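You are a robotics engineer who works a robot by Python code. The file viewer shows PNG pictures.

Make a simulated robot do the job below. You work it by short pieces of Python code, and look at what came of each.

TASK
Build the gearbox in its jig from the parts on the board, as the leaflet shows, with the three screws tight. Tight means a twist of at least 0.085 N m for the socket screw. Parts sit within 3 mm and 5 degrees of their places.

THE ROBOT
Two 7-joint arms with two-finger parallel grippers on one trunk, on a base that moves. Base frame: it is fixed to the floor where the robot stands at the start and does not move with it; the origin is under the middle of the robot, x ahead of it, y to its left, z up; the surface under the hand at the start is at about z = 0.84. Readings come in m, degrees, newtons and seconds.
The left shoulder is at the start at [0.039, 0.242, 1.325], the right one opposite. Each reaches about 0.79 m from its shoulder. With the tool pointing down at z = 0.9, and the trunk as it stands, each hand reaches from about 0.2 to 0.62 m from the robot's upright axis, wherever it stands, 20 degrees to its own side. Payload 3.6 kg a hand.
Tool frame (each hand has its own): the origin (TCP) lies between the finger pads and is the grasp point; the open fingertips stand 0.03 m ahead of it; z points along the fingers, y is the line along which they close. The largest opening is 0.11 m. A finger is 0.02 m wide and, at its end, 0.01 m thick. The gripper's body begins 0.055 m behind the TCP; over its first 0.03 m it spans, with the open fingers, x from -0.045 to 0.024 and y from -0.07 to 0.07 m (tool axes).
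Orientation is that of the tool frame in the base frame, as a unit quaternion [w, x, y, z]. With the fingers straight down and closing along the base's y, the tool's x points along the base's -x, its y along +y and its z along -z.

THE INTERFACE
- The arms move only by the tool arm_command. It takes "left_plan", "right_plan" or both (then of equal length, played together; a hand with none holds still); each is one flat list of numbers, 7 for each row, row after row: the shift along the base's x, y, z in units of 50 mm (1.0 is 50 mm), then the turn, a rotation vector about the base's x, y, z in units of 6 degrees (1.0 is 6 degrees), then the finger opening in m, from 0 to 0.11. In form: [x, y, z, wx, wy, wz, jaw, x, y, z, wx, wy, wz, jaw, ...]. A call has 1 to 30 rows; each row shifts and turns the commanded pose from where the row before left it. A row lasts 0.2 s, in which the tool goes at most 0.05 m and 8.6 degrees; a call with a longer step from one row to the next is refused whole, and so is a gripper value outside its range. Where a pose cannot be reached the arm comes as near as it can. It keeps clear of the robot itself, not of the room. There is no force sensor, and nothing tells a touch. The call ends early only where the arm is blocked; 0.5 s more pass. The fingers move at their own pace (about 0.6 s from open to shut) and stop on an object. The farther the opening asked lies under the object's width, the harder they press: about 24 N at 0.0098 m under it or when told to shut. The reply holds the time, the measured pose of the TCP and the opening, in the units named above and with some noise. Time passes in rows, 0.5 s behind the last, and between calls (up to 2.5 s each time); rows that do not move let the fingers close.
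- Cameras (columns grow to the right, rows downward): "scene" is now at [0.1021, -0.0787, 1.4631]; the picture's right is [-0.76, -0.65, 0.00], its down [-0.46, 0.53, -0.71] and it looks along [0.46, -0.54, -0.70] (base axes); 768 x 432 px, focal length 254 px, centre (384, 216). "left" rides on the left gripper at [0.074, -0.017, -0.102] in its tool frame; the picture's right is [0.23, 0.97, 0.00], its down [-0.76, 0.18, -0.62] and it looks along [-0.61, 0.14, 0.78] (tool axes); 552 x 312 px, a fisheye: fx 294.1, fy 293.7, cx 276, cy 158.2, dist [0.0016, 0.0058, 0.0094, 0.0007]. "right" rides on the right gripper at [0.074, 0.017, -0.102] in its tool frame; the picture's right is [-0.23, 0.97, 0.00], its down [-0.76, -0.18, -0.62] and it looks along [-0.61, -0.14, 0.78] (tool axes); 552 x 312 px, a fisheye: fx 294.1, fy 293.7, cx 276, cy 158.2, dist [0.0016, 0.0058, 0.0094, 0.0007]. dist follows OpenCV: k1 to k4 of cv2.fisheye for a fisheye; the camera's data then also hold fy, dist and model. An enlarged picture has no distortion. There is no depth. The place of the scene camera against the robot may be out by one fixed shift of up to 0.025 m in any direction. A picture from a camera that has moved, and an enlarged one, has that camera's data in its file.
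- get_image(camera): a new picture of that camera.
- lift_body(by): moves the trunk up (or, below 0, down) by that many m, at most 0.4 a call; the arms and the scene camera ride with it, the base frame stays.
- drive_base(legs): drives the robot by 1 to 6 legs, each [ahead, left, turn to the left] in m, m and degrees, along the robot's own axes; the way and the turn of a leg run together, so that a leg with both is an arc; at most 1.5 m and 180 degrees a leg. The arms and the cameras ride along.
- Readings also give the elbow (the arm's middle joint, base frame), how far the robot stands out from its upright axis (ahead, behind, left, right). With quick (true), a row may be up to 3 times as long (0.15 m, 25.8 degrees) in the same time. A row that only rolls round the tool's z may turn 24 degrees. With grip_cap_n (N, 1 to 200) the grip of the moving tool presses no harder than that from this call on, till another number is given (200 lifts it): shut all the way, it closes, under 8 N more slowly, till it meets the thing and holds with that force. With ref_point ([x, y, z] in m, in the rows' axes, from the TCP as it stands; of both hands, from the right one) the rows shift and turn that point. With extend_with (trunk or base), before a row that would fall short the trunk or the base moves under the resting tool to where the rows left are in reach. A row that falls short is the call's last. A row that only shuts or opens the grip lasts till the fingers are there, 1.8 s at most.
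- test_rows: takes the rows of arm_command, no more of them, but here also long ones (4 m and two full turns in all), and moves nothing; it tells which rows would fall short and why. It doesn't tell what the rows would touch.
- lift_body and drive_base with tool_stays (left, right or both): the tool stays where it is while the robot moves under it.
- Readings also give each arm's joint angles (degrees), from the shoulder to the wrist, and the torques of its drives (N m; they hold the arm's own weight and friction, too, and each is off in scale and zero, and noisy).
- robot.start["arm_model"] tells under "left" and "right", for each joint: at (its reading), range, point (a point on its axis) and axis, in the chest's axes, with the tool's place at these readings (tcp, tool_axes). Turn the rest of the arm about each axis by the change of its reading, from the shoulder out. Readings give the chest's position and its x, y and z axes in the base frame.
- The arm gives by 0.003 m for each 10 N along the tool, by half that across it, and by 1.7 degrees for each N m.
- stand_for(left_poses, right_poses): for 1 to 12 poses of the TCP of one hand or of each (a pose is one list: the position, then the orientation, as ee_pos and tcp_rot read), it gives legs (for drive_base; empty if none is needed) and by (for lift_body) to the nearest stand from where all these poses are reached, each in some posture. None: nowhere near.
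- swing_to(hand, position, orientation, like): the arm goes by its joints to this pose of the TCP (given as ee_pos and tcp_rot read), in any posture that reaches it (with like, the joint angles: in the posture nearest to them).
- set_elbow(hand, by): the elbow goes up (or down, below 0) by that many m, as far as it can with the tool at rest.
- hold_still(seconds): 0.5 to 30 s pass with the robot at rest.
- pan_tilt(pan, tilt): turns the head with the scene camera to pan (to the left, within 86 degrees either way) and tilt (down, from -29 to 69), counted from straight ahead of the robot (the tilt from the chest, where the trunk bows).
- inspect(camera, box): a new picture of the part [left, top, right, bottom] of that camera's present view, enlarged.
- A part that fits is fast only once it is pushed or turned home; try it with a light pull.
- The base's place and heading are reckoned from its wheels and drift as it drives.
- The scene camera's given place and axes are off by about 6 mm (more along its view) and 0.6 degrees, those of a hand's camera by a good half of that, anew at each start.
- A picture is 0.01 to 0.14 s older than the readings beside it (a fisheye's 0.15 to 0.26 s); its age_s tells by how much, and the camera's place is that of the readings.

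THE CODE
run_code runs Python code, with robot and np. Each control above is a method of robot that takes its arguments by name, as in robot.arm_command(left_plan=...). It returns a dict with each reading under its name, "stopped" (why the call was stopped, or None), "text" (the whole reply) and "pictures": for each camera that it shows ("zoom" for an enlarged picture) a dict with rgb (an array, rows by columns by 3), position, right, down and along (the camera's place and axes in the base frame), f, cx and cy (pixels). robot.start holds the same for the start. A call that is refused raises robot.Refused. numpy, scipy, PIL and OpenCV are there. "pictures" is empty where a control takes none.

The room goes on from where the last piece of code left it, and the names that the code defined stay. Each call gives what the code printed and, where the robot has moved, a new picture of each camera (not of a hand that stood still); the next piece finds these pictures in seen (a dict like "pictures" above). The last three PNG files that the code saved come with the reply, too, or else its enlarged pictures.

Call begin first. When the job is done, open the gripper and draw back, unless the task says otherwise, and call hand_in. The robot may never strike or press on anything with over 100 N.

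Request:
begin()

```text
The code runs in /workdir/runs/start0.
time: 0.0
left_ee_pos: [0.4107, -0.0079, 1.2543]
left_tcp_rot: [0.0, 0.0, 1.0, 0.0]
left_grip_width: 0.1098
left_joint angles: [115.6, 10.5, -96.0, 90.6, 146.2, -107.0, 112.6]
left_joint torques: [15.65, 1.49, 6.87, -1.51, 0.1, 0.09, 0.11]
left_elbow: [0.3275, 0.2699, 1.4448]
right_ee_pos: [0.3301, -0.374, 1.2592]
right_tcp_rot: [0.0, 0.0, 1.0, -0.001]
right_grip_width: 0.11
right_joint angles: [86.8, 78.5, -57.8, 122.0, 163.7, -148.0, 106.0]
right_joint torques: [8.47, 1.41, 5.82, -1.16, 0.02, 0.1, -0.02]
right_elbow: [0.1279, -0.5405, 1.3324]
trunk travel left (down, up): [-0.44, 0.323]
robot x, y, heading: [0.0017, -0.0019, -0.1]
stands out: [0.468, 0.276, 0.328, 0.613]
chest position: [0.0192, -0.0005, 1.3266]
chest axes: [[0.9986, 0.0, -0.052], [0.0, 1.0, 0.0002], [0.052, -0.0002, 0.9986]]
head pan, tilt: [-49.3, 44.8]
at 0 s; pictures: scene, right, left
```

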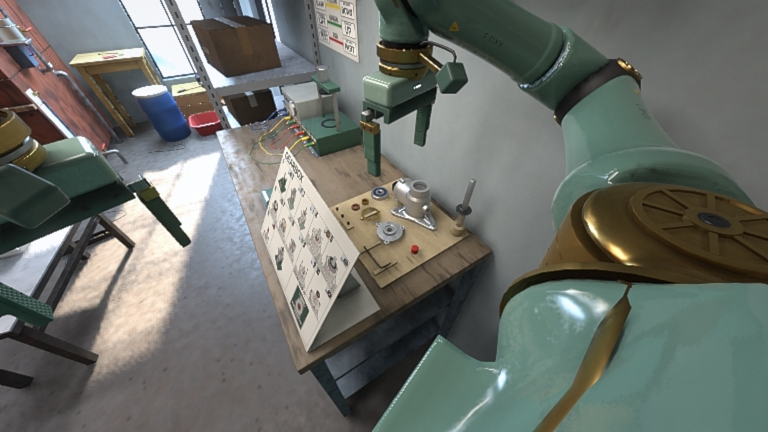

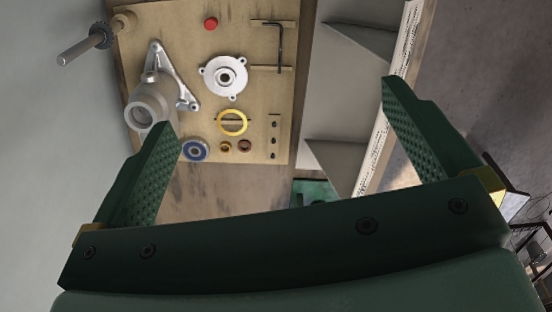

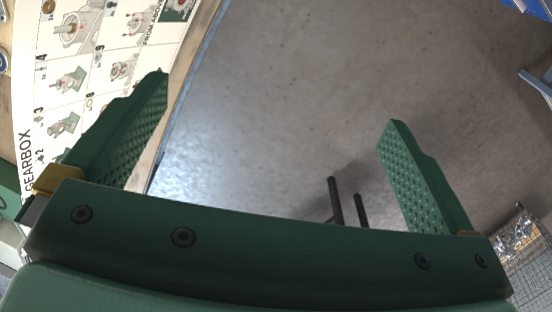

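```python
print(robot.start.keys())
print(robot.start['text'])
print(robot.start['arm_model'])
r=robot.inspect(camera='scene', box=[250,140,400,360])
print(r['text'])
r=robot.inspect(camera='scene', box=[320,160,490,290])
r=robot.inspect(camera='left', box=[0,0,220,200])
```

```text
dict_keys(['stopped', 'text', 'time', 'left_ee_pos', 'left_tcp_rot', 'left_grip_width', 'left_joint angles', 'left_joint torques', 'left_elbow', 'right_ee_pos', 'right_tcp_rot', 'right_grip_width', 'right_joint angles', 'right_joint torques', 'right_elbow', 'trunk travel left (down, up)', 'robot x, y, heading', 'stands out', 'chest position', 'chest axes', 'head pan, tilt', 'pictures', 'arm_model'])
time: 0.0
left_ee_pos: [0.4107, -0.0079, 1.2543]
left_tcp_rot: [0.0, 0.0, 1.0, 0.0]
left_grip_width: 0.1098
left_joint angles: [115.6, 10.5, -96.0, 90.6, 146.2, -107.0, 112.6]
left_joint torques: [15.65, 1.49, 6.87, -1.51, 0.1, 0.09, 0.11]
left_elbow: [0.3275, 0.2699, 1.4448]
right_ee_pos: [0.3301, -0.374, 1.2592]
right_tcp_rot: [0.0, 0.0, 1.0, -0.001]
right_grip_width: 0.11
right_joint angles: [86.8, 78.5, -57.8, 122.0, 163.7, -148.0, 106.0]
right_joint torques: [8.47, 1.41, 5.82, -1.16, 0.02, 0.1, -0.02]
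right_elbow: [0.1279, -0.5405, 1.3324]
trunk travel left (down, up): [-0.44, 0.323]
robot x, y, heading: [0.0017, -0.0019, -0.1]
stands out: [0.468, 0.276, 0.328, 0.613]
chest position: [0.0192, -0.0005, 1.3266]
chest axes: [[0.9986, 0.0, -0.052], [0.0, 1.0, 0.0002], [0.052, -0.0002, 0.9986]]
head pan, tilt: [-49.3, 44.8]
{'left': {'at': [115.55, 10.51, -96.01, 90.64, 146.22, -106.97, 112.65], 'range': [[-66.0, 170.0], [-23.0, 147.0], [-147.0, 147.0], [2.0, 144.0], [-164.0, 164.0], [-164.0, 164.0], [-172.0, 172.0]], 'point': [[0.0195, 0.1739, 0.0002], [0.0195, 0.242, 0.0002], [0.1025, 0.259, 0.0399], [0.3023, 0.2704, 0.1321], [0.3465, 0.1851, 0.1426], [0.3855, -0.0068, 0.1386], [0.3883, -0.0068, 0.0836]], 'axis': [[0.0, -1.0, 0.0002], [-0.4317, 0.0002, 0.902], [-0.8869, -0.1824, -0.4244], [0.4121, 0.1027, -0.9053], [-0.1989, 0.9798, 0.0206], [-0.8242, 0.3336, 0.4576], [-0.0522, 0.0003, 0.9986]], 'slides': [False, False, False, False, False, False, False], 'tcp': [0.3954, -0.0069, -0.0512], 'tool_axes': [[-0.9986, -0.0001, -0.0522], [0.0, 1.0, -0.0003], [0.0522, -0.0003, -0.9986]]}, 'right': {'at': [86.83, 78.49, -57.77, 121.97, 163.67, -148.04, 106.04], 'range': [[-66.0, 170.0], [-23.0, 147.0], [-147.0, 147.0], [2.0, 144.0], [-164.0, 164.0], [-164.0, 164.0], [-172.0, 172.0]], 'point': [[0.0195, -0.1734, 0.0003], [0.0195, -0.2415, 0.0003], [0.0381, -0.3332, -0.0007], [0.1066, -0.5423, 0.0111], [0.1821, -0.5029, 0.057], [0.3038, -0.3732, 0.139], [0.3067, -0.3732, 0.084]], 'axis': [[0.0, -1.0, 0.0002], [-0.055, -0.0002, -0.9985], [0.1993, -0.9799, -0.0108], [-0.4752, -0.1063, 0.8734], [0.6215, 0.6621, 0.4187], [0.8574, 0.2389, -0.4559], [0.0526, -0.0008, -0.9986]], 'slides': [False, False, False, False, False, False, False], 'tcp': [0.3138, -0.3734, -0.0508], 'tool_axes': [[-0.9986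, 0.0, -0.0526], [0.0, 1.0, -0.0008], [0.0526, -0.0008, -0.9986]]}}
1.96 times; it has an f, cx and cy of its own
at 0 s; pictures: 002_zoom.png, 003_zoom.png, 004_zoom.png
```

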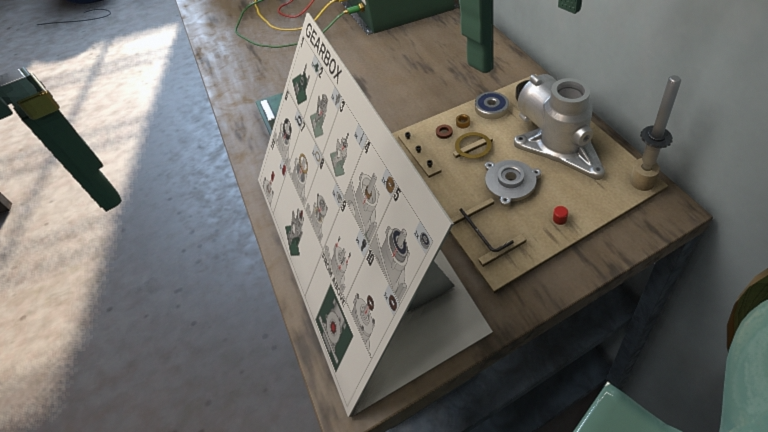

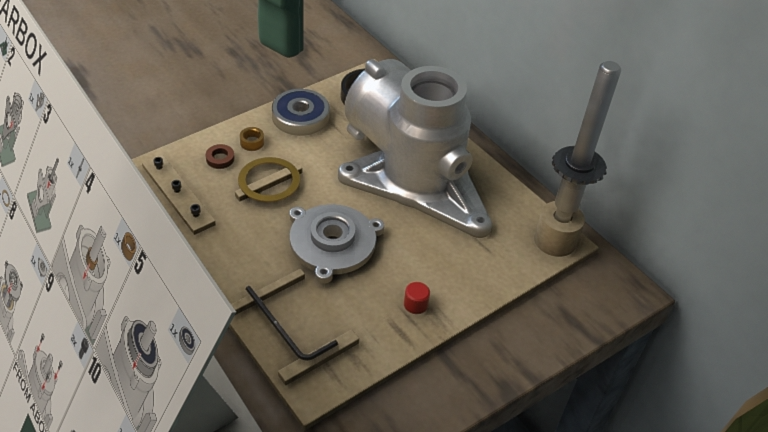

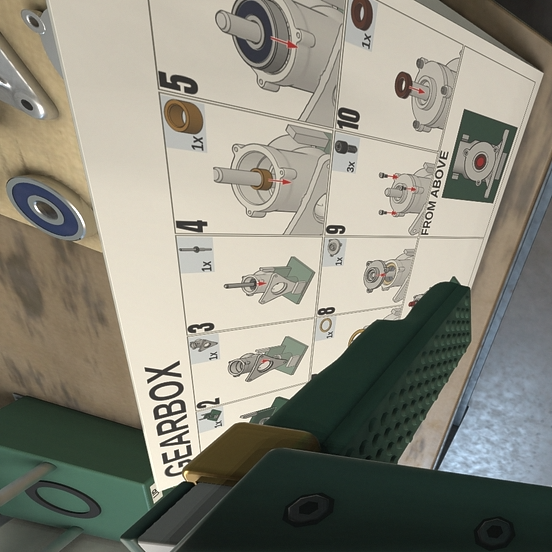

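```python
import cv2, json
from PIL import Image
from scipy.spatial.transform import Rotation as Rot
np.set_printoptions(precision=4, suppress=True, linewidth=150)
P0=robot.start['pictures']
for k,v in P0.items():
    print(k,{a:b for a,b in v.items() if a!='rgb'})
def ray(p,u,v):
    fy=p.get('fy',p['f'])
    x=(u-p['cx'])/p['f']; y=(v-p['cy'])/fy
    if p.get('dist') is not None and 'fish' in str(p.get('model','')):
        td=np.hypot(x,y); k=p['dist']; t=td
        for _ in range(10):
            t=td/(1+k[0]*t**2+k[1]*t**4+k[2]*t**6+k[3]*t**8)
        s=np.sin(t)/td if td>1e-9 else 1
        d=np.array([x*s,y*s,np.cos(t)])
    else:
        d=np.array([x,y,1.]); d/=np.linalg.norm(d)
    R=np.array([p['right'],p['down'],p['along']]).T
    return np.array(p['position']),R@d
def proj(p,X):
    X=np.atleast_2d(np.array(X,float))
    R=np.array([p['right'],p['down'],p['along']])
    d=(X-np.array(p['position']))@R.T
    fy=p.get('fy',p['f'])
    if p.get('dist') is not None and 'fish' in str(p.get('model','')):
        r=np.hypot(d[:,0],d[:,1]); t=np.arctan2(r,d[:,2]); k=p['dist']
        td=t*(1+k[0]*t**2+k[1]*t**4+k[2]*t**6+k[3]*t**8)
        s=td/np.maximum(r,1e-12)
        uv=np.c_[d[:,0]*s*p['f']+p['cx'],d[:,1]*s*fy+p['cy']]
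    else:
        uv=np.c_[d[:,0]/d[:,2]*p['f']+p['cx'],d[:,1]/d[:,2]*fy+p['cy']]
    return uv
def onz(p,u,v,z):
    o,d=ray(p,u,v); return o+d*(z-o[2])/d[2]
def tri(obs):
    A=np.zeros((3,3));b=np.zeros(3);rs=[]
    for p,u,v in obs:
        o,d=ray(p,u,v);M=np.eye(3)-np.outer(d,d);A+=M;b+=M@o;rs.append((o,M))
    X=np.linalg.solve(A,b)
    return X,[round(float(np.linalg.norm(M@(X-o)))*1000,2) for o,M in rs]
S=P0['scene'];Rr=P0['right'];L=P0['left']
print('red',tri([(S,415,248),(Rr,211,23)]))
print('cover',tri([(S,390,231),(Rr,226,77)]))
print('bearing',tri([(S,379,191),(Rr,195,150)]))
print('shaft top',tri([(S,472,181),(Rr,60,62)]))
print('housing top',tri([(S,420,185),(Rr,140,116)]))
for n,(u,v) in dict(corner1=(493,252),corner2=(299,372),far=(216,131),jig=(336,135),leafA=(308,350),leafB=(380,308),boardc=(380,288),boardd=(471,233)).items():
    print(n,onz(S,u,v,0.84))
```

```text
scene {'position': array([ 0.1021, -0.0787,  1.4631]), 'right': array([-0.7582, -0.6521,  0.0002]), 'down': array([-0.4594,  0.5339, -0.7099]), 'along': array([ 0.4628, -0.5383, -0.7043]), 'f': 253.9, 'cx': 384.0, 'cy': 216.0, 'age_s': 0.041}
right {'position': array([ 0.256 , -0.3567,  1.3598]), 'right': array([ 0.2279,  0.9736, -0.    ]), 'down': array([ 0.7604, -0.1779,  0.6245]), 'along': array([ 0.6082, -0.1424, -0.781 ]), 'f': 294.1, 'cx': 276.0, 'cy': 158.2, 'fy': 293.7, 'dist': array([0.0016, 0.0058, 0.0094, 0.0007]), 'model': 'fisheye', 'age_s': 0.189}
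left {'position': array([ 0.3393, -0.0248,  1.3564]), 'right': array([-0.2271,  0.9738,  0.0017]), 'down': array([0.7622, 0.1767, 0.6228]), 'along': array([ 0.6061,  0.1428, -0.7825]), 'f': 294.1, 'cx': 276.0, 'cy': 158.2, 'fy': 293.7, 'dist': array([0.0016, 0.0058, 0.0094, 0.0007]), 'model': 'fisheye', 'age_s': 0.203}
red (array([ 0.3304, -0.4823,  0.8816]), [0.54, 0.54])
cover (array([ 0.4321, -0.4899,  0.8749]), [0.83, 0.83])
bearing (array([ 0.5653, -0.5965,  0.8944]), [4.65, 4.65])
shaft top (array([ 0.2786, -0.6423,  1.0559]), [0.77, 0.77])
housing top (array([ 0.4135, -0.6077,  0.9939]), [1.17, 1.17])
corner1 [ 0.158  -0.6536  0.84  ]
corner2 [ 0.3394 -0.0743  0.84  ]
far [ 1.5949 -0.4599  0.84  ]
jig [ 1.0836 -0.842   0.84  ]
leafA [ 0.3604 -0.1141  0.84  ]
leafB [ 0.3019 -0.2955  0.84  ]
boardc [ 0.3391 -0.3378  0.84  ]
boardd [ 0.2449 -0.6804  0.84  ]
at 0 s; pictures: none, as the robot has not moved
```

```python
def save(p,name):
    Image.fromarray(np.asarray(p['rgb']).astype(np.uint8)).save(name)
ims=[]
for i,(pan,tilt) in enumerate([(-15,45),(-85,50),(40,50)]):
    r=robot.pan_tilt(pan=pan,tilt=tilt)
    p=r['pictures'].get('scene') or robot.get_image(camera='scene')['pictures']['scene']
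    ims.append(p); save(p,f'look{i}.png')
r=robot.pan_tilt(pan=-25,tilt=40)
```

```text
at 7 s; pictures: scene, look0.png, look1.png, look2.png
```

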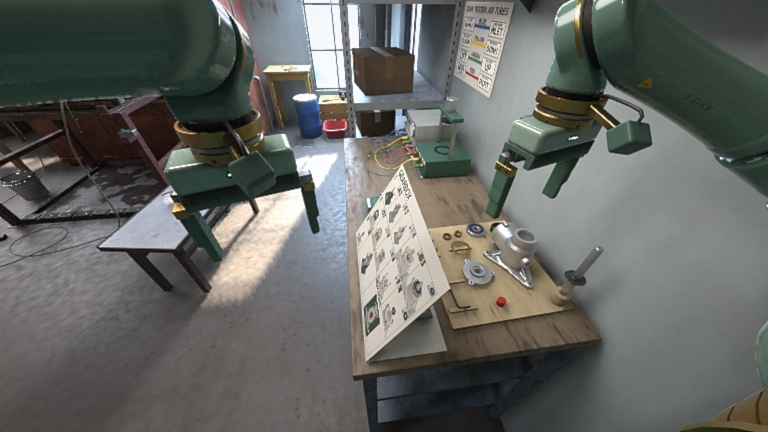

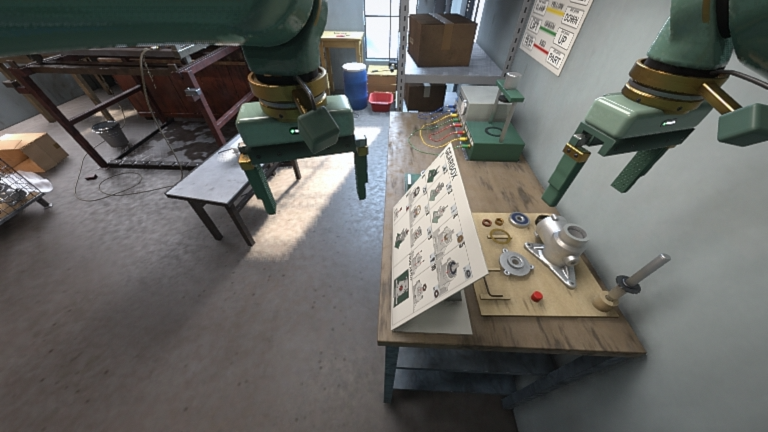

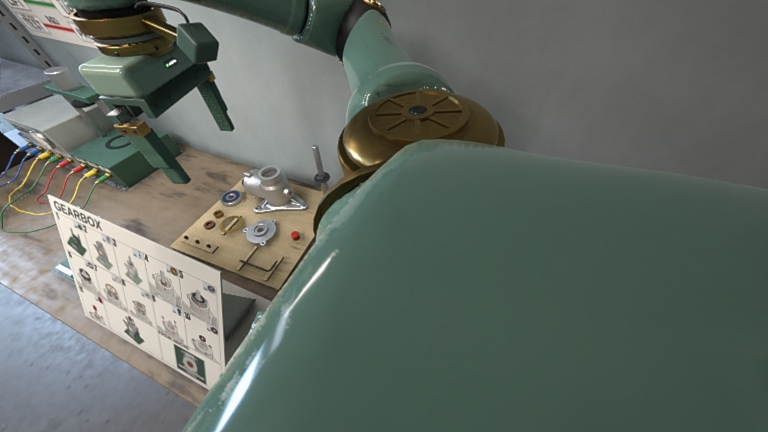

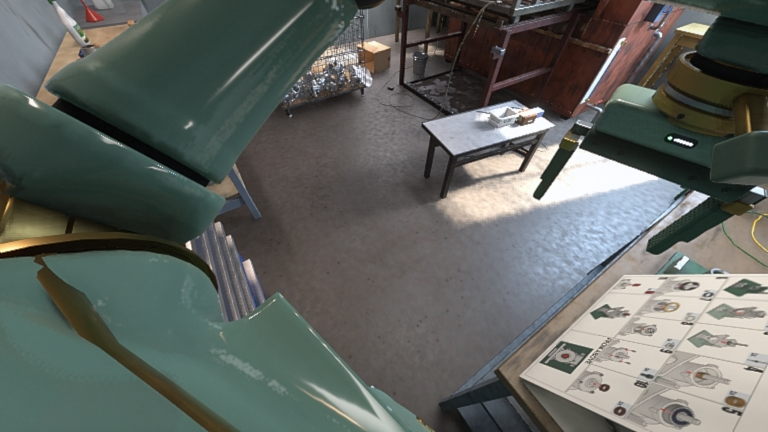

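```python
p=ims[0]
for z in (0.84,0.86,0.87):
    print(z,[onz(p,*uv,z)[:2] for uv in [(378,342),(646,353),(389,112),(392,331),(471,333),(408,190),(482,314),(620,317),(475,213)]])
print('legs',onz(p,388,402,0),onz(p,510,408,0))
print('table legs',onz(p,219,238,0),onz(p,251,245,0),onz(p,298,178,0))
p=ims[2]
print('table legs',onz(p,443,197,0),onz(p,427,177,0),onz(p,521,170,0))
print('stool',onz(p,258,218,0),'pipes',onz(p,262,295,0),onz(p,222,225,0),'bench leg',onz(p,443,408,0))
print('leaflet top', tri([(ims[0],487,272),(ims[1],221,271),(S,360,252)]),tri([(ims[0],450,143),(ims[1],48,195),(S,286,147)]))
print('leaflet bot', tri([(ims[0],392,331),(ims[2],521,377),(S,308,350)]))
```

```text
0.84 [array([ 0.3409, -0.0674]), array([ 0.1625, -0.6452]), array([ 1.5661, -0.4391]), array([ 0.3564, -0.1057]), array([ 0.3036, -0.2857]), array([ 0.8504, -0.3138]), array([ 0.3381, -0.335 ]), array([ 0.243 , -0.6619]), array([ 0.6688, -0.5001])]
0.86 [array([ 0.3343, -0.0661]), array([ 0.1616, -0.6253]), array([ 1.5202, -0.4259]), array([ 0.3493, -0.1032]), array([ 0.2982, -0.2774]), array([ 0.8274, -0.3046]), array([ 0.3316, -0.3251]), array([ 0.2395, -0.6415]), array([ 0.6517, -0.4849])]
0.87 [array([ 0.3309, -0.0655]), array([ 0.1612, -0.6154]), array([ 1.4972, -0.4193]), array([ 0.3457, -0.1019]), array([ 0.2954, -0.2733]), array([ 0.8159, -0.3   ]), array([ 0.3283, -0.3201]), array([ 0.2378, -0.6313]), array([ 0.6431, -0.4773])]
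legs [ 0.3486 -0.1033  0.    ] [ 0.1808 -0.644   0.    ]
table legs [1.643  0.8521 0.    ] [1.5103 0.6134 0.    ] [2.2606 0.2598 0.    ]
table legs [1.4967 0.6144 0.    ] [1.6144 0.846  0.    ] [2.2242 0.2634 0.    ]
stool [0.4259 1.5518 0.    ] pipes [0.1094 1.0081 0.    ] [0.2208 1.6936 0.    ] bench leg [ 0.3386 -0.0965  0.    ]
leaflet top (array([ 0.3333, -0.2752,  1.0658]), [2.54, 1.46, 1.27]) (array([ 0.7673, -0.405 ,  1.0757]), [4.2, 3.41, 0.79])
leaflet bot (array([ 0.3756, -0.1143,  0.7912]), [2.88, 2.88, 5.23])
at 7 s; pictures: none, as the robot has not moved
```

```python
r=robot.drive_base(legs=[[0,0.42,0],[0.85,-0.12,0],[0,0,-107]])
print(r['text'])
r=robot.pan_tilt(pan=0,tilt=45)
```

```text
time: 13.0
left_ee_pos: [0.4122, 0.1144, 1.2544]
left_tcp_rot: [0.0, -0.003, 1.0, 0.0]
left_grip_width: 0.1098
left_joint angles: [115.6, 10.5, -96.0, 90.6, 146.3, -107.0, 112.6]
left_joint torques: [15.78, 1.75, 7.04, -1.56, 0.03, 0.09, 0.09]
left_elbow: [0.3262, 0.3912, 1.4434]
right_ee_pos: [0.3317, -0.2517, 1.2589]
right_tcp_rot: [-0.001, -0.002, 1.0, 0.0]
right_grip_width: 0.11
right_joint angles: [86.9, 78.4, -57.8, 121.9, 163.8, -148.1, 106.2]
right_joint torques: [8.7, 1.18, 6.15, -1.18, -0.05, 0.05, 0.01]
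right_elbow: [0.1269, -0.4188, 1.3307]
trunk travel left (down, up): [-0.44, 0.323]
robot x, y, heading: [-0.001, 0.1215, 0.4]
stands out: [0.468, 0.276, 0.328, 0.613]
chest position: [0.0193, 0.1192, 1.327]
chest axes: [[0.9986, 0.0027, -0.052], [-0.0026, 1.0, 0.0002], [0.052, 0.0, 0.9986]]
head pan, tilt: [-25.0, 40.1]
stopped in leg 1: the robot was blocked (the scanner: something stands in the base's way); the commanded pose is now the measured one
at 14 s; pictures: scene, right, left
```

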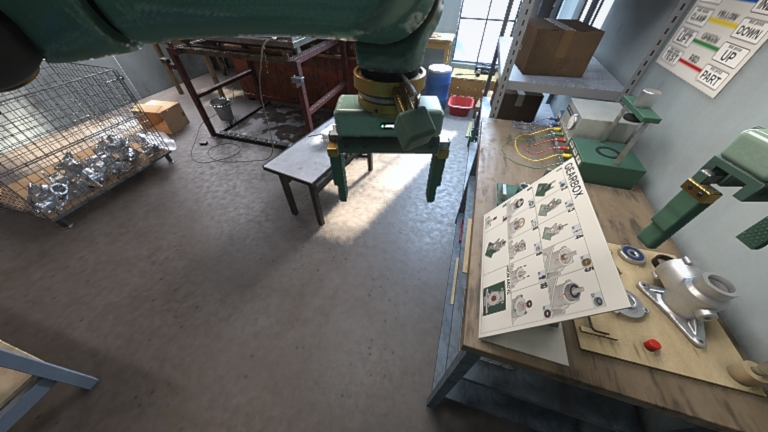

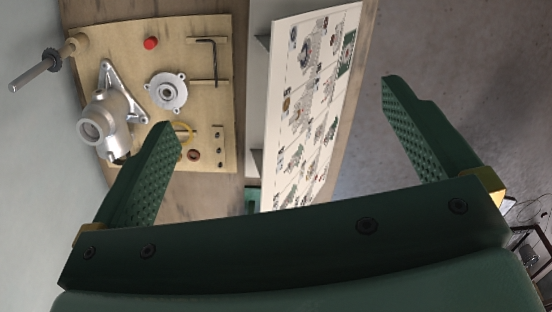

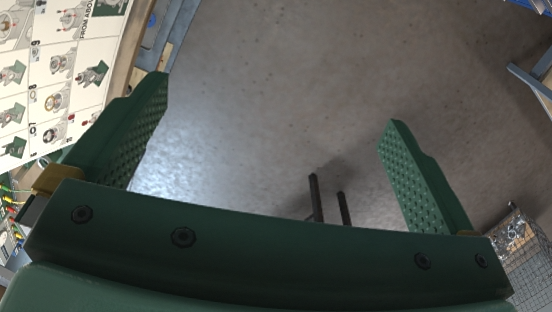

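```python
ims=[]
for i,(pan,tilt) in enumerate([(86,69),(86,35),(20,69)]):
    r=robot.pan_tilt(pan=pan,tilt=tilt)
    p=r['pictures'].get('scene') or robot.get_image(camera='scene')['pictures']['scene']
    ims.append(p); save(p,f'look{i}.png')
    print(p['position'])
```

```text
[0.0395 0.1871 1.4269]
[0.0427 0.2333 1.4817]
[0.0978 0.1434 1.4269]
at 19 s; pictures: scene, look0.png, look1.png, look2.png
```

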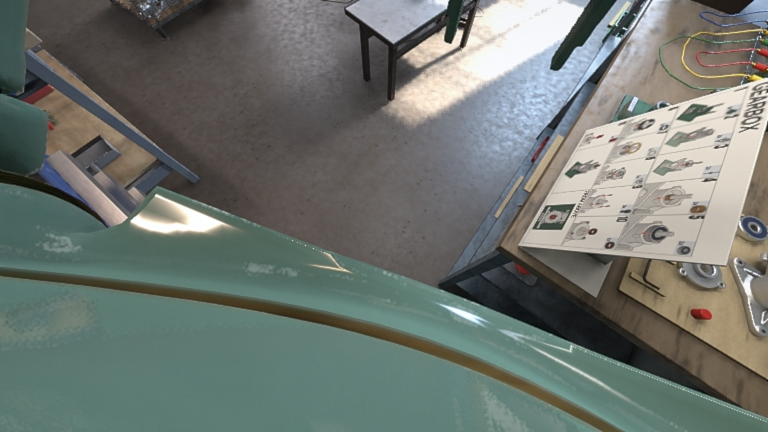

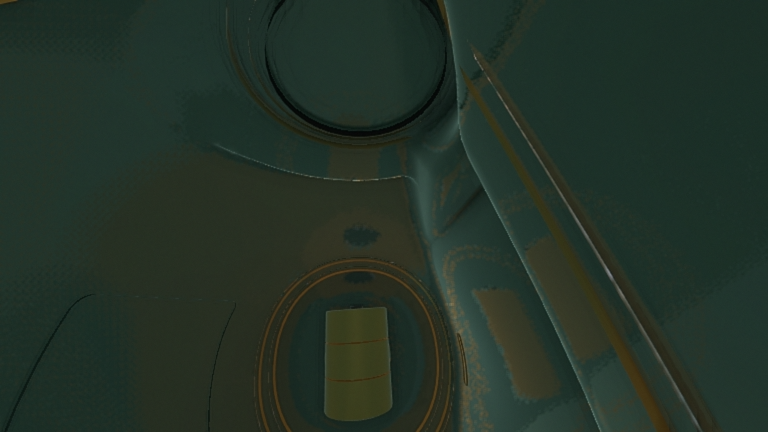

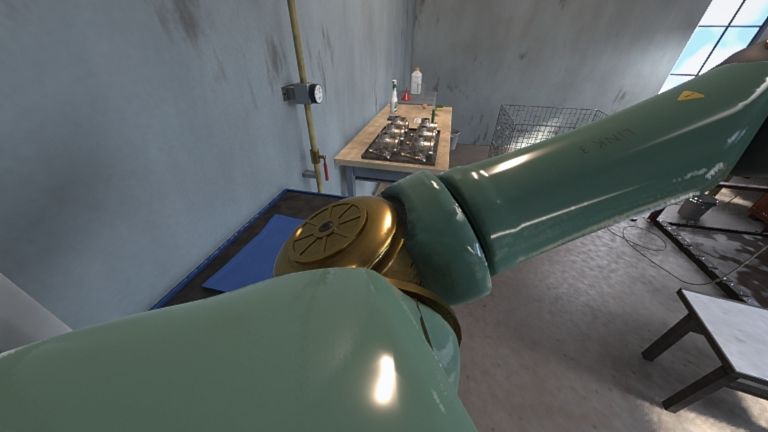

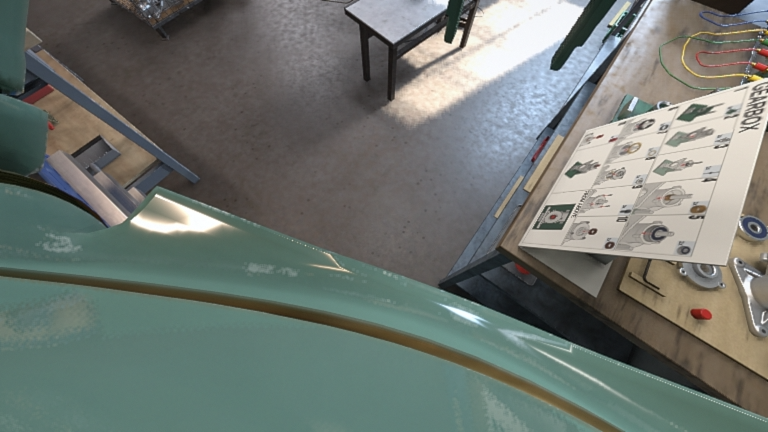

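```python
def q2R(q): return Rot.from_quat([q[1],q[2],q[3],q[0]])
def R2q(R):
    q=R.as_quat(); return [float(q[3]),float(q[0]),float(q[1]),float(q[2])]
ST={'last':r}; CMD={}; JAW={'left':0.11,'right':0.11}
def sync(r,hands=('left','right')):
    ST['last']=r
    for h in hands:
        CMD[h]=[np.array(r[h+'_ee_pos'],float),q2R(r[h+'_tcp_rot'])]
sync(r)
def meas(h,r=None):
    r=r or ST['last']; return np.array(r[h+'_ee_pos'],float),q2R(r[h+'_tcp_rot'])
DOWN=q2R([0,0,1,0])
def Rz(a): return Rot.from_euler('z',a,degrees=True)
def down(yaw): return Rz(yaw)*DOWN
def mkrows(p0,R0,p1,R1,jaw,v=0.04,w=8.0):
    dp=np.array(p1,float)-p0; rv=(R1*R0.inv()).as_rotvec(degrees=True)
    n=int(max(1,np.ceil(np.linalg.norm(dp)/v-1e-9),np.ceil(np.linalg.norm(rv)/w-1e-9)))
    return [list(dp/n/0.05)+list(rv/n/6)+[jaw] for _ in range(n)]
def show(h,r=None):
    r=r or ST['last']; p,R=meas(h,r)
    e=(R*CMD[h][1].inv()).as_rotvec(degrees=True)
    print(f"{h} t={r['time']} pos={p} err_mm={np.round((p-CMD[h][0])*1000,1)} rot_err={np.round(e,2)} grip={r[h+'_grip_width']} q={r[h+'_joint angles']} stop={r['stopped']}")
def play(h,rows,verbose=True,**kw):
    r=None
    for i in range(0,len(rows),30):
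        ch=rows[i:i+30]
        r=robot.arm_command(**{h+'_plan':[float(x) for row in ch for x in row]},**kw)
        ST['last']=r
        for row in ch:
            CMD[h][0]=CMD[h][0]+np.array(row[:3])*0.05
            CMD[h][1]=Rot.from_rotvec(np.array(row[3:6])*6,degrees=True)*CMD[h][1]
        JAW[h]=ch[-1][6]
        if r['stopped']:
            print('STOPPED:',r['stopped']); show(h,r); sync(r,(h,)); return r
    if verbose: show(h,r)
    return r
def path(h,wps,jaw=None,v=0.04,w=8.0):
    p,R=CMD[h]; rows=[]
    jaw=JAW[h] if jaw is None else jaw
    for wp in wps:
        p1=p if wp[0] is None else np.array(wp[0],float); R1=R if (len(wp)<2 or wp[1] is None) else wp[1]
        rows+=mkrows(p,R,p1,R1,jaw,v,w); p,R=p1,R1
    return rows
def go(h,pos=None,R=None,jaw=None,v=0.04,w=8.0,verbose=True,**kw):
    return play(h,path(h,[(pos,R)],jaw,v,w),verbose,**kw)
def rel(h,d,**kw): return go(h,CMD[h][0]+np.array(d,float),**kw)
def test(h,wps):
    p,R=CMD[h]; rows=[]
    for wp in wps:
        p1=p if wp[0] is None else np.array(wp[0],float); R1=R if (len(wp)<2 or wp[1] is None) else wp[1]
        rows.append(list((p1-p)/0.05)+list((R1*R.inv()).as_rotvec(degrees=True)/6)+[JAW[h]]); p,R=p1,R1
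    t=robot.test_rows(**{h+'_plan':[float(x) for row in rows for x in row]})
    return t
def pic(c): return robot.get_image(camera=c)['pictures'][c]
def zoom(c,box): return robot.inspect(camera=c,box=[int(round(b)) for b in box])['pictures']['zoom']
t=test('left',[([0.35,0.55,1.25],down(0)),([0.35,0.55,1.25],down(120))])
print(t)
```

```text
{'stopped': None, 'text': 'left hand would fall short: row 2 (row 2: joint 3, 7 at its end (1 is at the shoulder); short by 0.002 m and 18.0 degrees; another posture of the arm reaches the last pose; with extend_with the robot looks for a place from which the rows are in reach)', 'left hand would fall short': 'row 2 (row 2: joint 3, 7 at its end (1 is at the shoulder); short by 0.002 m and 18.0 degrees; another posture of the arm reaches the last pose; with extend_with the robot looks for a place from which the rows are in reach)', 'pictures': {}}
at 19 s; pictures: scene
```

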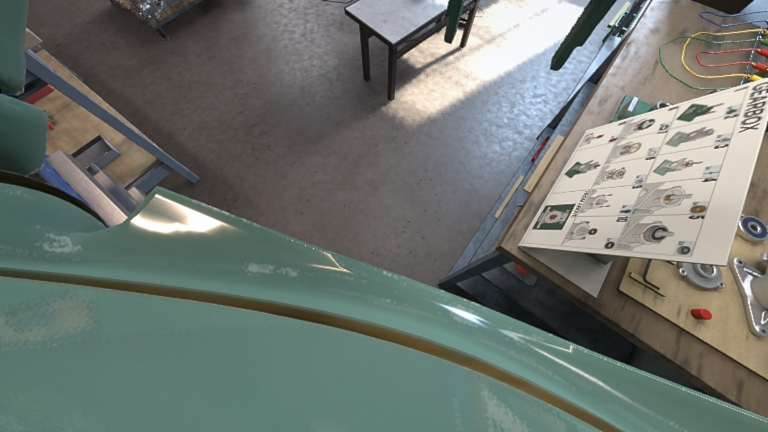

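```python
def Ry(a): return Rot.from_euler('y',a,degrees=True)
def Rx(a): return Rot.from_euler('x',a,degrees=True)
wp=[([0.40,0.5,1.25],down(0)),([0.38,0.5,1.25],Ry(35)*down(0))]
print(test('left',wp)['text'])
r=play('left',path('left',wp))
```

```text
left hand would fall short: row 2 (row 2: joint 5 at its end (1 is at the shoulder); short by 0.011 m and 19.0 degrees; another posture of the arm reaches the last pose; with extend_with the robot looks for a place from which the rows are in reach)
left t=22.5 pos=[0.3888 0.5022 1.2509] err_mm=[8.8 2.2 0.9] rot_err=[  0.01 -18.9   -0.36] grip=0.1098 q=[134.4, 60.5, -126.0, 97.3, 163.8, -129.3, 77.5] stop=None
at 23 s; pictures: scene, left
```

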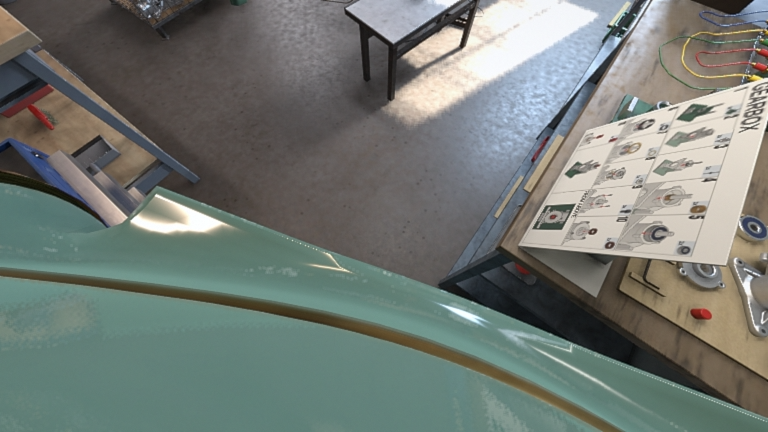

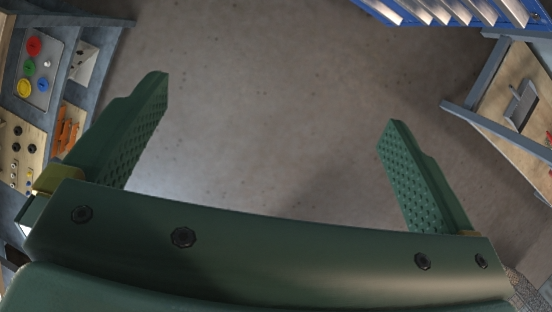

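```python
print(r['text']); print(r.keys())
p=seen['left']
for z in (0,0.3,0.6,0.8):
    print(z,[onz(p,*uv,z)[:2] for uv in [(352,2),(388,25),(440,28),(550,30)]])
print(onz(p,134,23,0),onz(p,443,105,0))
```

```text
time: 22.5
left_ee_pos: [0.3888, 0.5022, 1.2509]
left_tcp_rot: [-0.14, 0.003, 0.99, 0.001]
left_grip_width: 0.1098
left_joint angles: [134.4, 60.5, -126.0, 97.3, 163.8, -129.3, 77.5]
left_joint torques: [11.39, -5.82, 6.71, -0.89, 0.12, -0.05, 0.1]
left_elbow: [0.1811, 0.6211, 1.4285]
left hand out of reach, approached as far as the arm can: row 13 (row 13: joint 5 at its end (1 is at the shoulder); short by 0.003 m and 5.0 degrees)
right_ee_pos: [0.3316, -0.2512, 1.259]
right_tcp_rot: [-0.001, -0.002, 1.0, 0.0]
right_grip_width: 0.11
right_joint angles: [86.8, 78.4, -57.8, 121.9, 163.7, -148.1, 106.1]
right_joint torques: [9.16, 1.61, 6.04, -1.23, 0.09, -0.03, 0.04]
right_elbow: [0.1269, -0.4188, 1.3307]
left joints allow a turn about the tool's z of: [250.0, -100.0]
trunk travel left (down, up): [-0.44, 0.323]
robot x, y, heading: [-0.001, 0.1216, 0.4]
stands out: [0.498, 0.276, 0.576, 0.612]
chest position: [0.0192, 0.1196, 1.3272]
chest axes: [[0.9986, 0.0027, -0.0519], [-0.0027, 1.0, -0.0002], [0.0519, 0.0003, 0.9987]]
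head pan, tilt: [20.1, 68.7]
dict_keys(['stopped', 'text', 'time', 'left_ee_pos', 'left_tcp_rot', 'left_grip_width', 'left_joint angles', 'left_joint torques', 'left_elbow', 'left hand out of reach, approached as far as the arm can', 'right_ee_pos', 'right_tcp_rot', 'right_grip_width', 'right_joint angles', 'right_joint torques', 'right_elbow', "left joints allow a turn about the tool's z of", 'trunk travel left (down, up)', 'robot x, y, heading', 'stands out', 'chest position', 'chest axes', 'head pan, tilt', 'pictures'])
0 [array([0.0566, 0.8685]), array([0.1082, 1.0728]), array([0.0176, 1.3684]), array([-0.3481,  2.2728])]
0.3 [array([0.1204, 0.7841]), array([0.1607, 0.9436]), array([0.09  , 1.1745]), array([-0.1957,  1.8808])]
0.6 [array([0.1842, 0.6996]), array([0.2131, 0.8144]), array([0.1623, 0.9805]), array([-0.0432,  1.4887])]
0.8 [array([0.2267, 0.6433]), array([0.2481, 0.7283]), array([0.2105, 0.8512]), array([0.0584, 1.2273])]
[ 0.3468 -0.1149  0.    ] [ 0.408   1.5281 -0.    ]
at 23 s; pictures: none, as the robot has not moved
```

```python
def play(h,rows,verbose=True,**kw):
    r=None
    for i in range(0,len(rows),30):
        ch=rows[i:i+30]
        r=robot.arm_command(**{h+'_plan':[float(x) for row in ch for x in row]},**kw)
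        ST['last']=r
        for row in ch:
            CMD[h][0]=CMD[h][0]+np.array(row[:3])*0.05
            CMD[h][1]=Rot.from_rotvec(np.array(row[3:6])*6,degrees=True)*CMD[h][1]
        JAW[h]=ch[-1][6]
        short=[k for k in r if 'out of reach' in k]
        if r['stopped'] or short:
            print('STOPPED:',r['stopped'],[r[k] for k in short]); show(h,r); sync(r,(h,)); ST['fail']=True; return r
    ST['fail']=False
    if verbose: show(h,r)
    return r
sync(ST['last'])
wp=[([0.42,0.5,1.25],down(0)),([0.42,0.5,1.25],down(-90)),([0.42,0.5,1.25],down(-175))]
print(test('left',wp)['text'])
r=play('left',path('left',wp))
```

```text
every row is in reach
left t=28.1 pos=[0.4221 0.4997 1.2512] err_mm=[ 2.1 -0.3  1.2] rot_err=[0.22 0.12 0.04] grip=0.1098 q=[105.4, 67.0, -83.8, 102.0, 149.0, -135.0, -88.3] stop=None
at 28 s; pictures: scene, left
```

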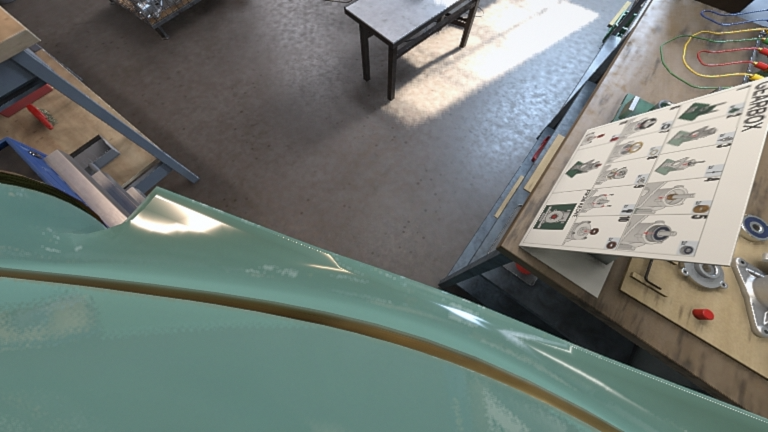

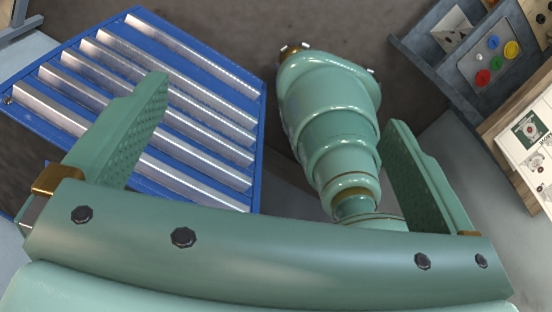

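```python
p2=seen['left']
for z in (0,0.3,0.5,0.6,0.7,0.8):
    print(z,[onz(p2,*uv,z)[:2] for uv in [(265,83),(139,6),(258,210)]], [onz(p,*uv,z)[:2] for uv in [(352,2),(388,25),(550,30)]])
print('base',[onz(p2,*uv,0.1)[:2] for uv in [(280,55),(300,42),(375,72),(277,85)]],'leg',onz(p2,389,37,0))
print(tri([(p2,139,6),(p,388,25)]))
```

```text
0 [array([-0.0953,  0.3911]), array([0.136 , 1.0898]), array([-1.0121,  0.163 ])] [array([0.0566, 0.8685]), array([0.1082, 1.0728]), array([-0.3481,  2.2728])]
0.3 [array([0.0357, 0.4203]), array([0.2157, 0.964 ]), array([-0.6778,  0.2428])] [array([0.1204, 0.7841]), array([0.1607, 0.9436]), array([-0.1957,  1.8808])]
0.5 [array([0.123 , 0.4397]), array([0.2688, 0.88  ]), array([-0.4549,  0.2959])] [array([0.1629, 0.7278]), array([0.1956, 0.8575]), array([-0.094 ,  1.6194])]
0.6 [array([0.1666, 0.4494]), array([0.2953, 0.8381]), array([-0.3434,  0.3225])] [array([0.1842, 0.6996]), array([0.2131, 0.8144]), array([-0.0432,  1.4887])]
0.7 [array([0.2103, 0.4591]), array([0.3219, 0.7961]), array([-0.2319,  0.3491])] [array([0.2055, 0.6715]), array([0.2306, 0.7713]), array([0.0076, 1.358 ])]
0.8 [array([0.254 , 0.4688]), array([0.3484, 0.7542]), array([-0.1205,  0.3757])] [array([0.2267, 0.6433]), array([0.2481, 0.7283]), array([0.0584, 1.2273])]
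base [array([0.1003, 0.379 ]), array([0.1861, 0.3166]), array([ 0.1772, -0.0631]), array([-0.0441,  0.345 ])] leg [ 0.3468 -0.0927 -0.    ]
(array([ 0.0425,  1.2351, -0.3617]), [6.25, 6.25])
at 28 s; pictures: none, as the robot has not moved
```

```python
BY=-16.9
BA=np.array([np.cos(np.radians(BY)),np.sin(np.radians(BY)),0]); BD=np.array([BA[1],-BA[0],0]); BC=np.array([0.341,-0.067,0])
def B(a,d,z): return BC+BA*a+BD*d+np.array([0,0,z])
def toB(X): 
    X=np.array(X)-BC; return np.array([X@BA,X@BD,X[2]])
def tilt(yaw,t): return Rz(yaw)*Ry(-t)*DOWN   # t>0: fingers lean toward the camera's looking side
wp=[([0.5,0.3,1.25],down(-107)),(B(0.25,-0.12,1.2),tilt(-107,25))]
print(test('left',wp)['text'])
r=play('left',path('left',wp))
```

```text
left hand would fall short: row 2 (row 2: the arm is stretched; short by 0.12 m and 8.0 degrees; no clear posture reaches the last pose from here; it does with the base 0.2 m ahead and 0.0 to the left; with extend_with the robot looks for a place from which the rows are in reach)
STOPPED: None ['row 15 (row 15: the arm is stretched; short by 0.008 m and 1.0 degrees)']
left t=31.7 pos=[0.5776 0.0872 1.2164] err_mm=[-37.5 112.1  16.4] rot_err=[ 8.56 -2.3   0.36] grip=0.1098 q=[100.1, -16.4, -84.7, 11.5, 142.5, -115.5, -38.6] stop=None
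at 32 s; pictures: scene, left
```

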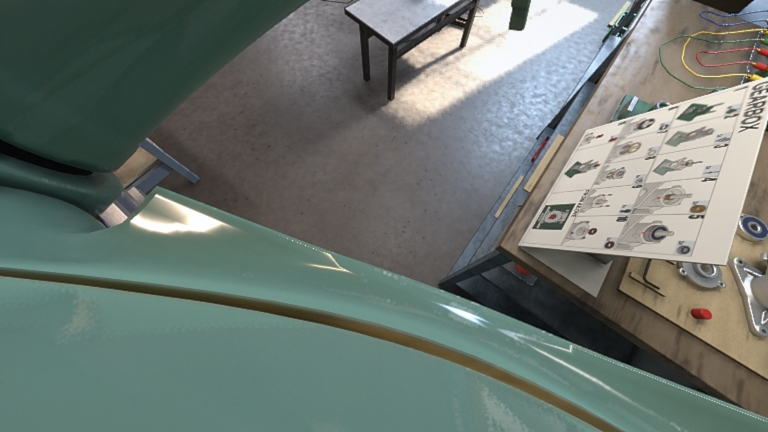

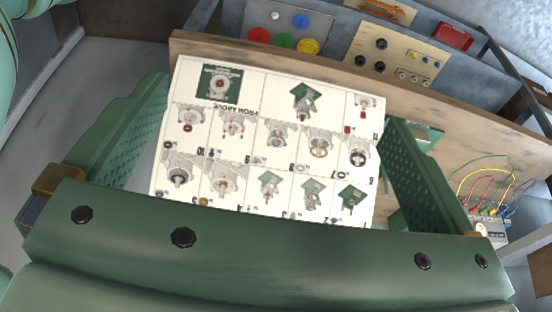

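```python
wp=[([0.54,0.10,1.22],tilt(-100,30))]
print(test('left',wp)['text'])
r=play('left',path('left',wp))
```

```text
every row is in reach
left t=32.8 pos=[0.5406 0.1015 1.2209] err_mm=[0.6 1.5 0.9] rot_err=[ 0.11 -0.24  0.06] grip=0.1098 q=[94.4, 10.6, -79.7, 60.6, 138.1, -96.6, -21.0] stop=None
at 33 s; pictures: scene, left
```

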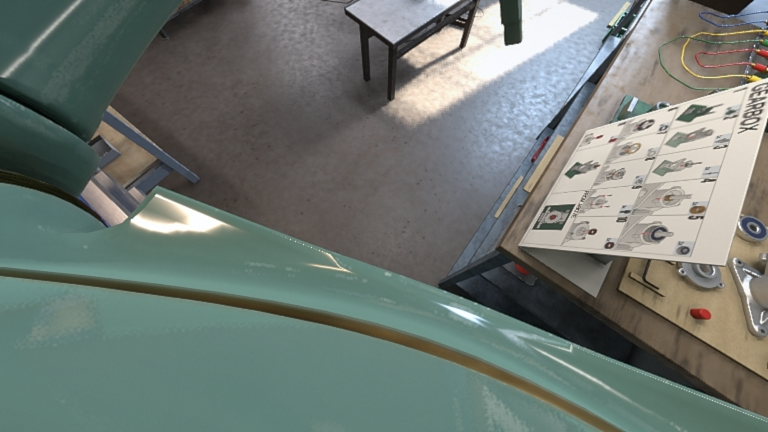

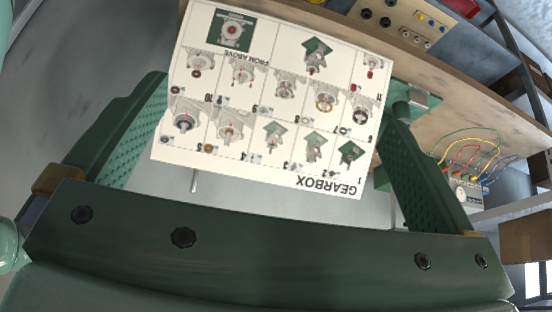

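```python
def z180(box,name,scale=2):
    z=zoom('left',box); im=Image.fromarray(np.asarray(z['rgb']).astype(np.uint8)).rotate(180)
    im=im.resize((im.width*scale,im.height*scale),Image.LANCZOS); im.save(name); print(im.size); return z
z180([150,0,400,200],'a.png')
z180([285,110,375,200],'b.png')
z180([215,95,305,185],'c.png')
```

```text
(1104, 1104)
(1104, 1104)
(1104, 1104)
at 33 s; pictures: a.png, b.png, c.png
```

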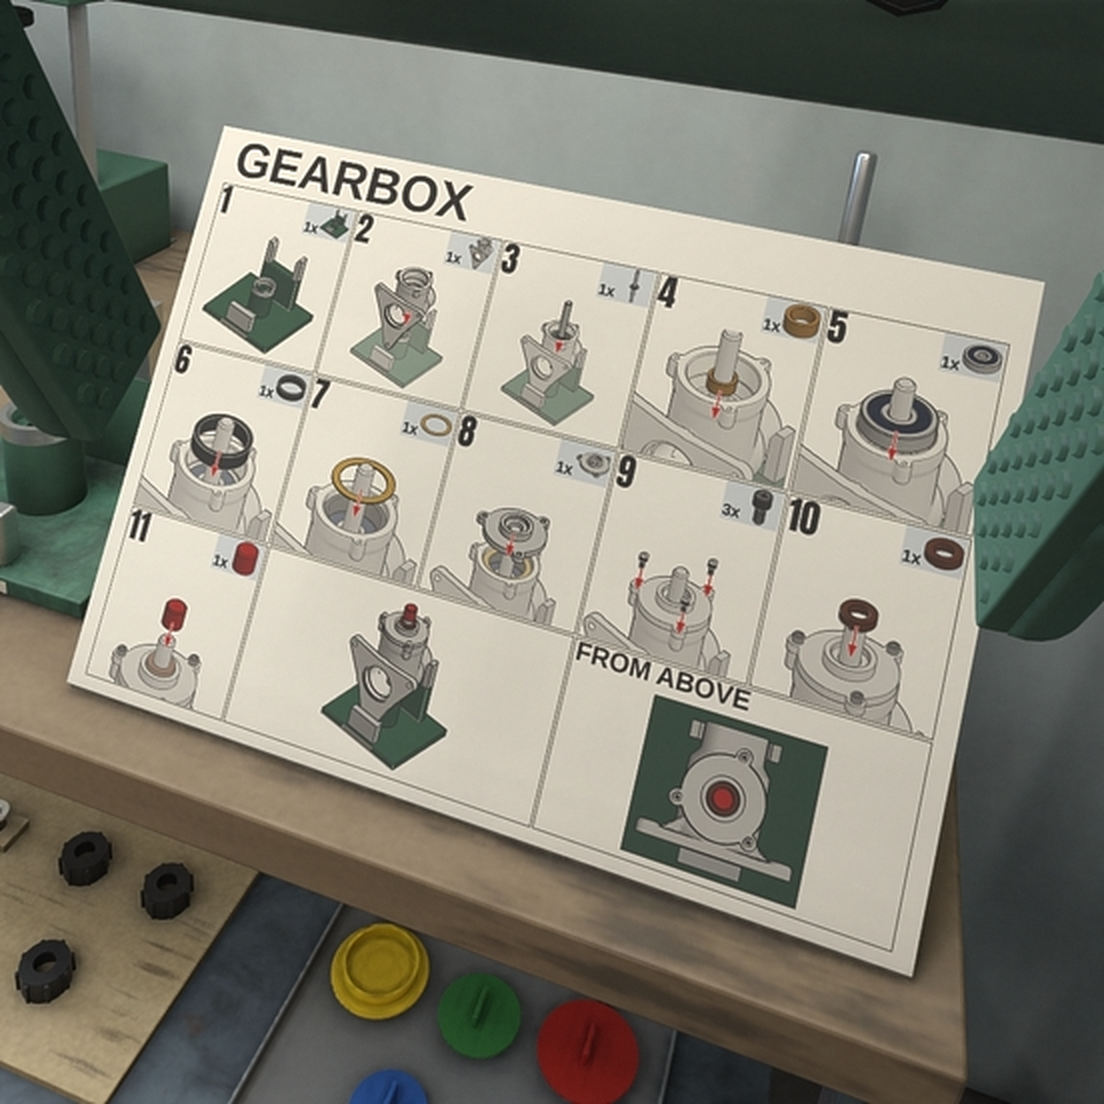

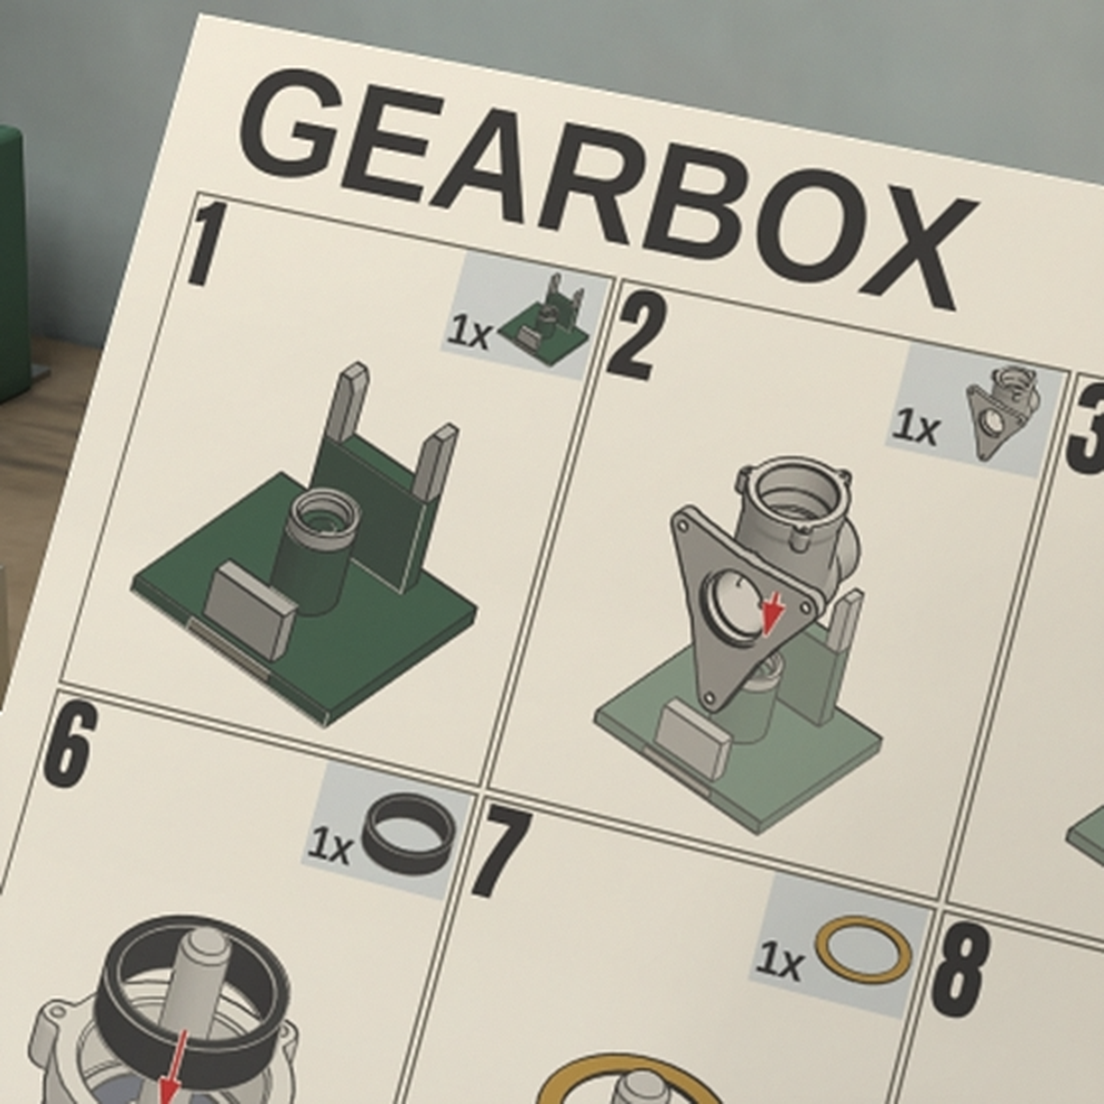

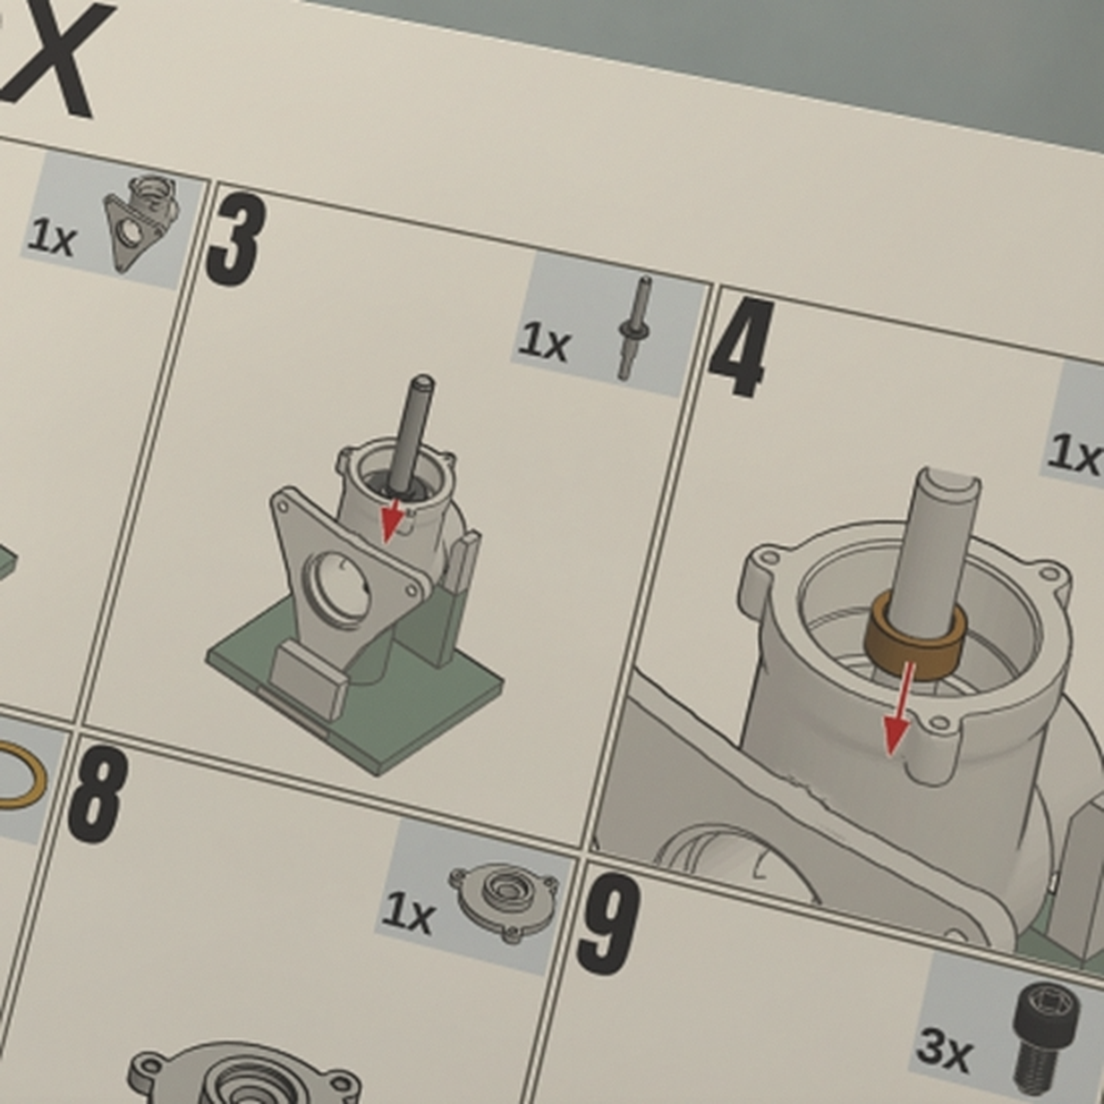

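```python
z180([155,80,245,170],'a.png')
z180([300,60,390,150],'b.png')
z180([220,40,310,130],'c.png')
```

```text
(1104, 1104)
(1104, 1104)
(1104, 1104)
at 33 s; pictures: a.png, b.png, c.png
```

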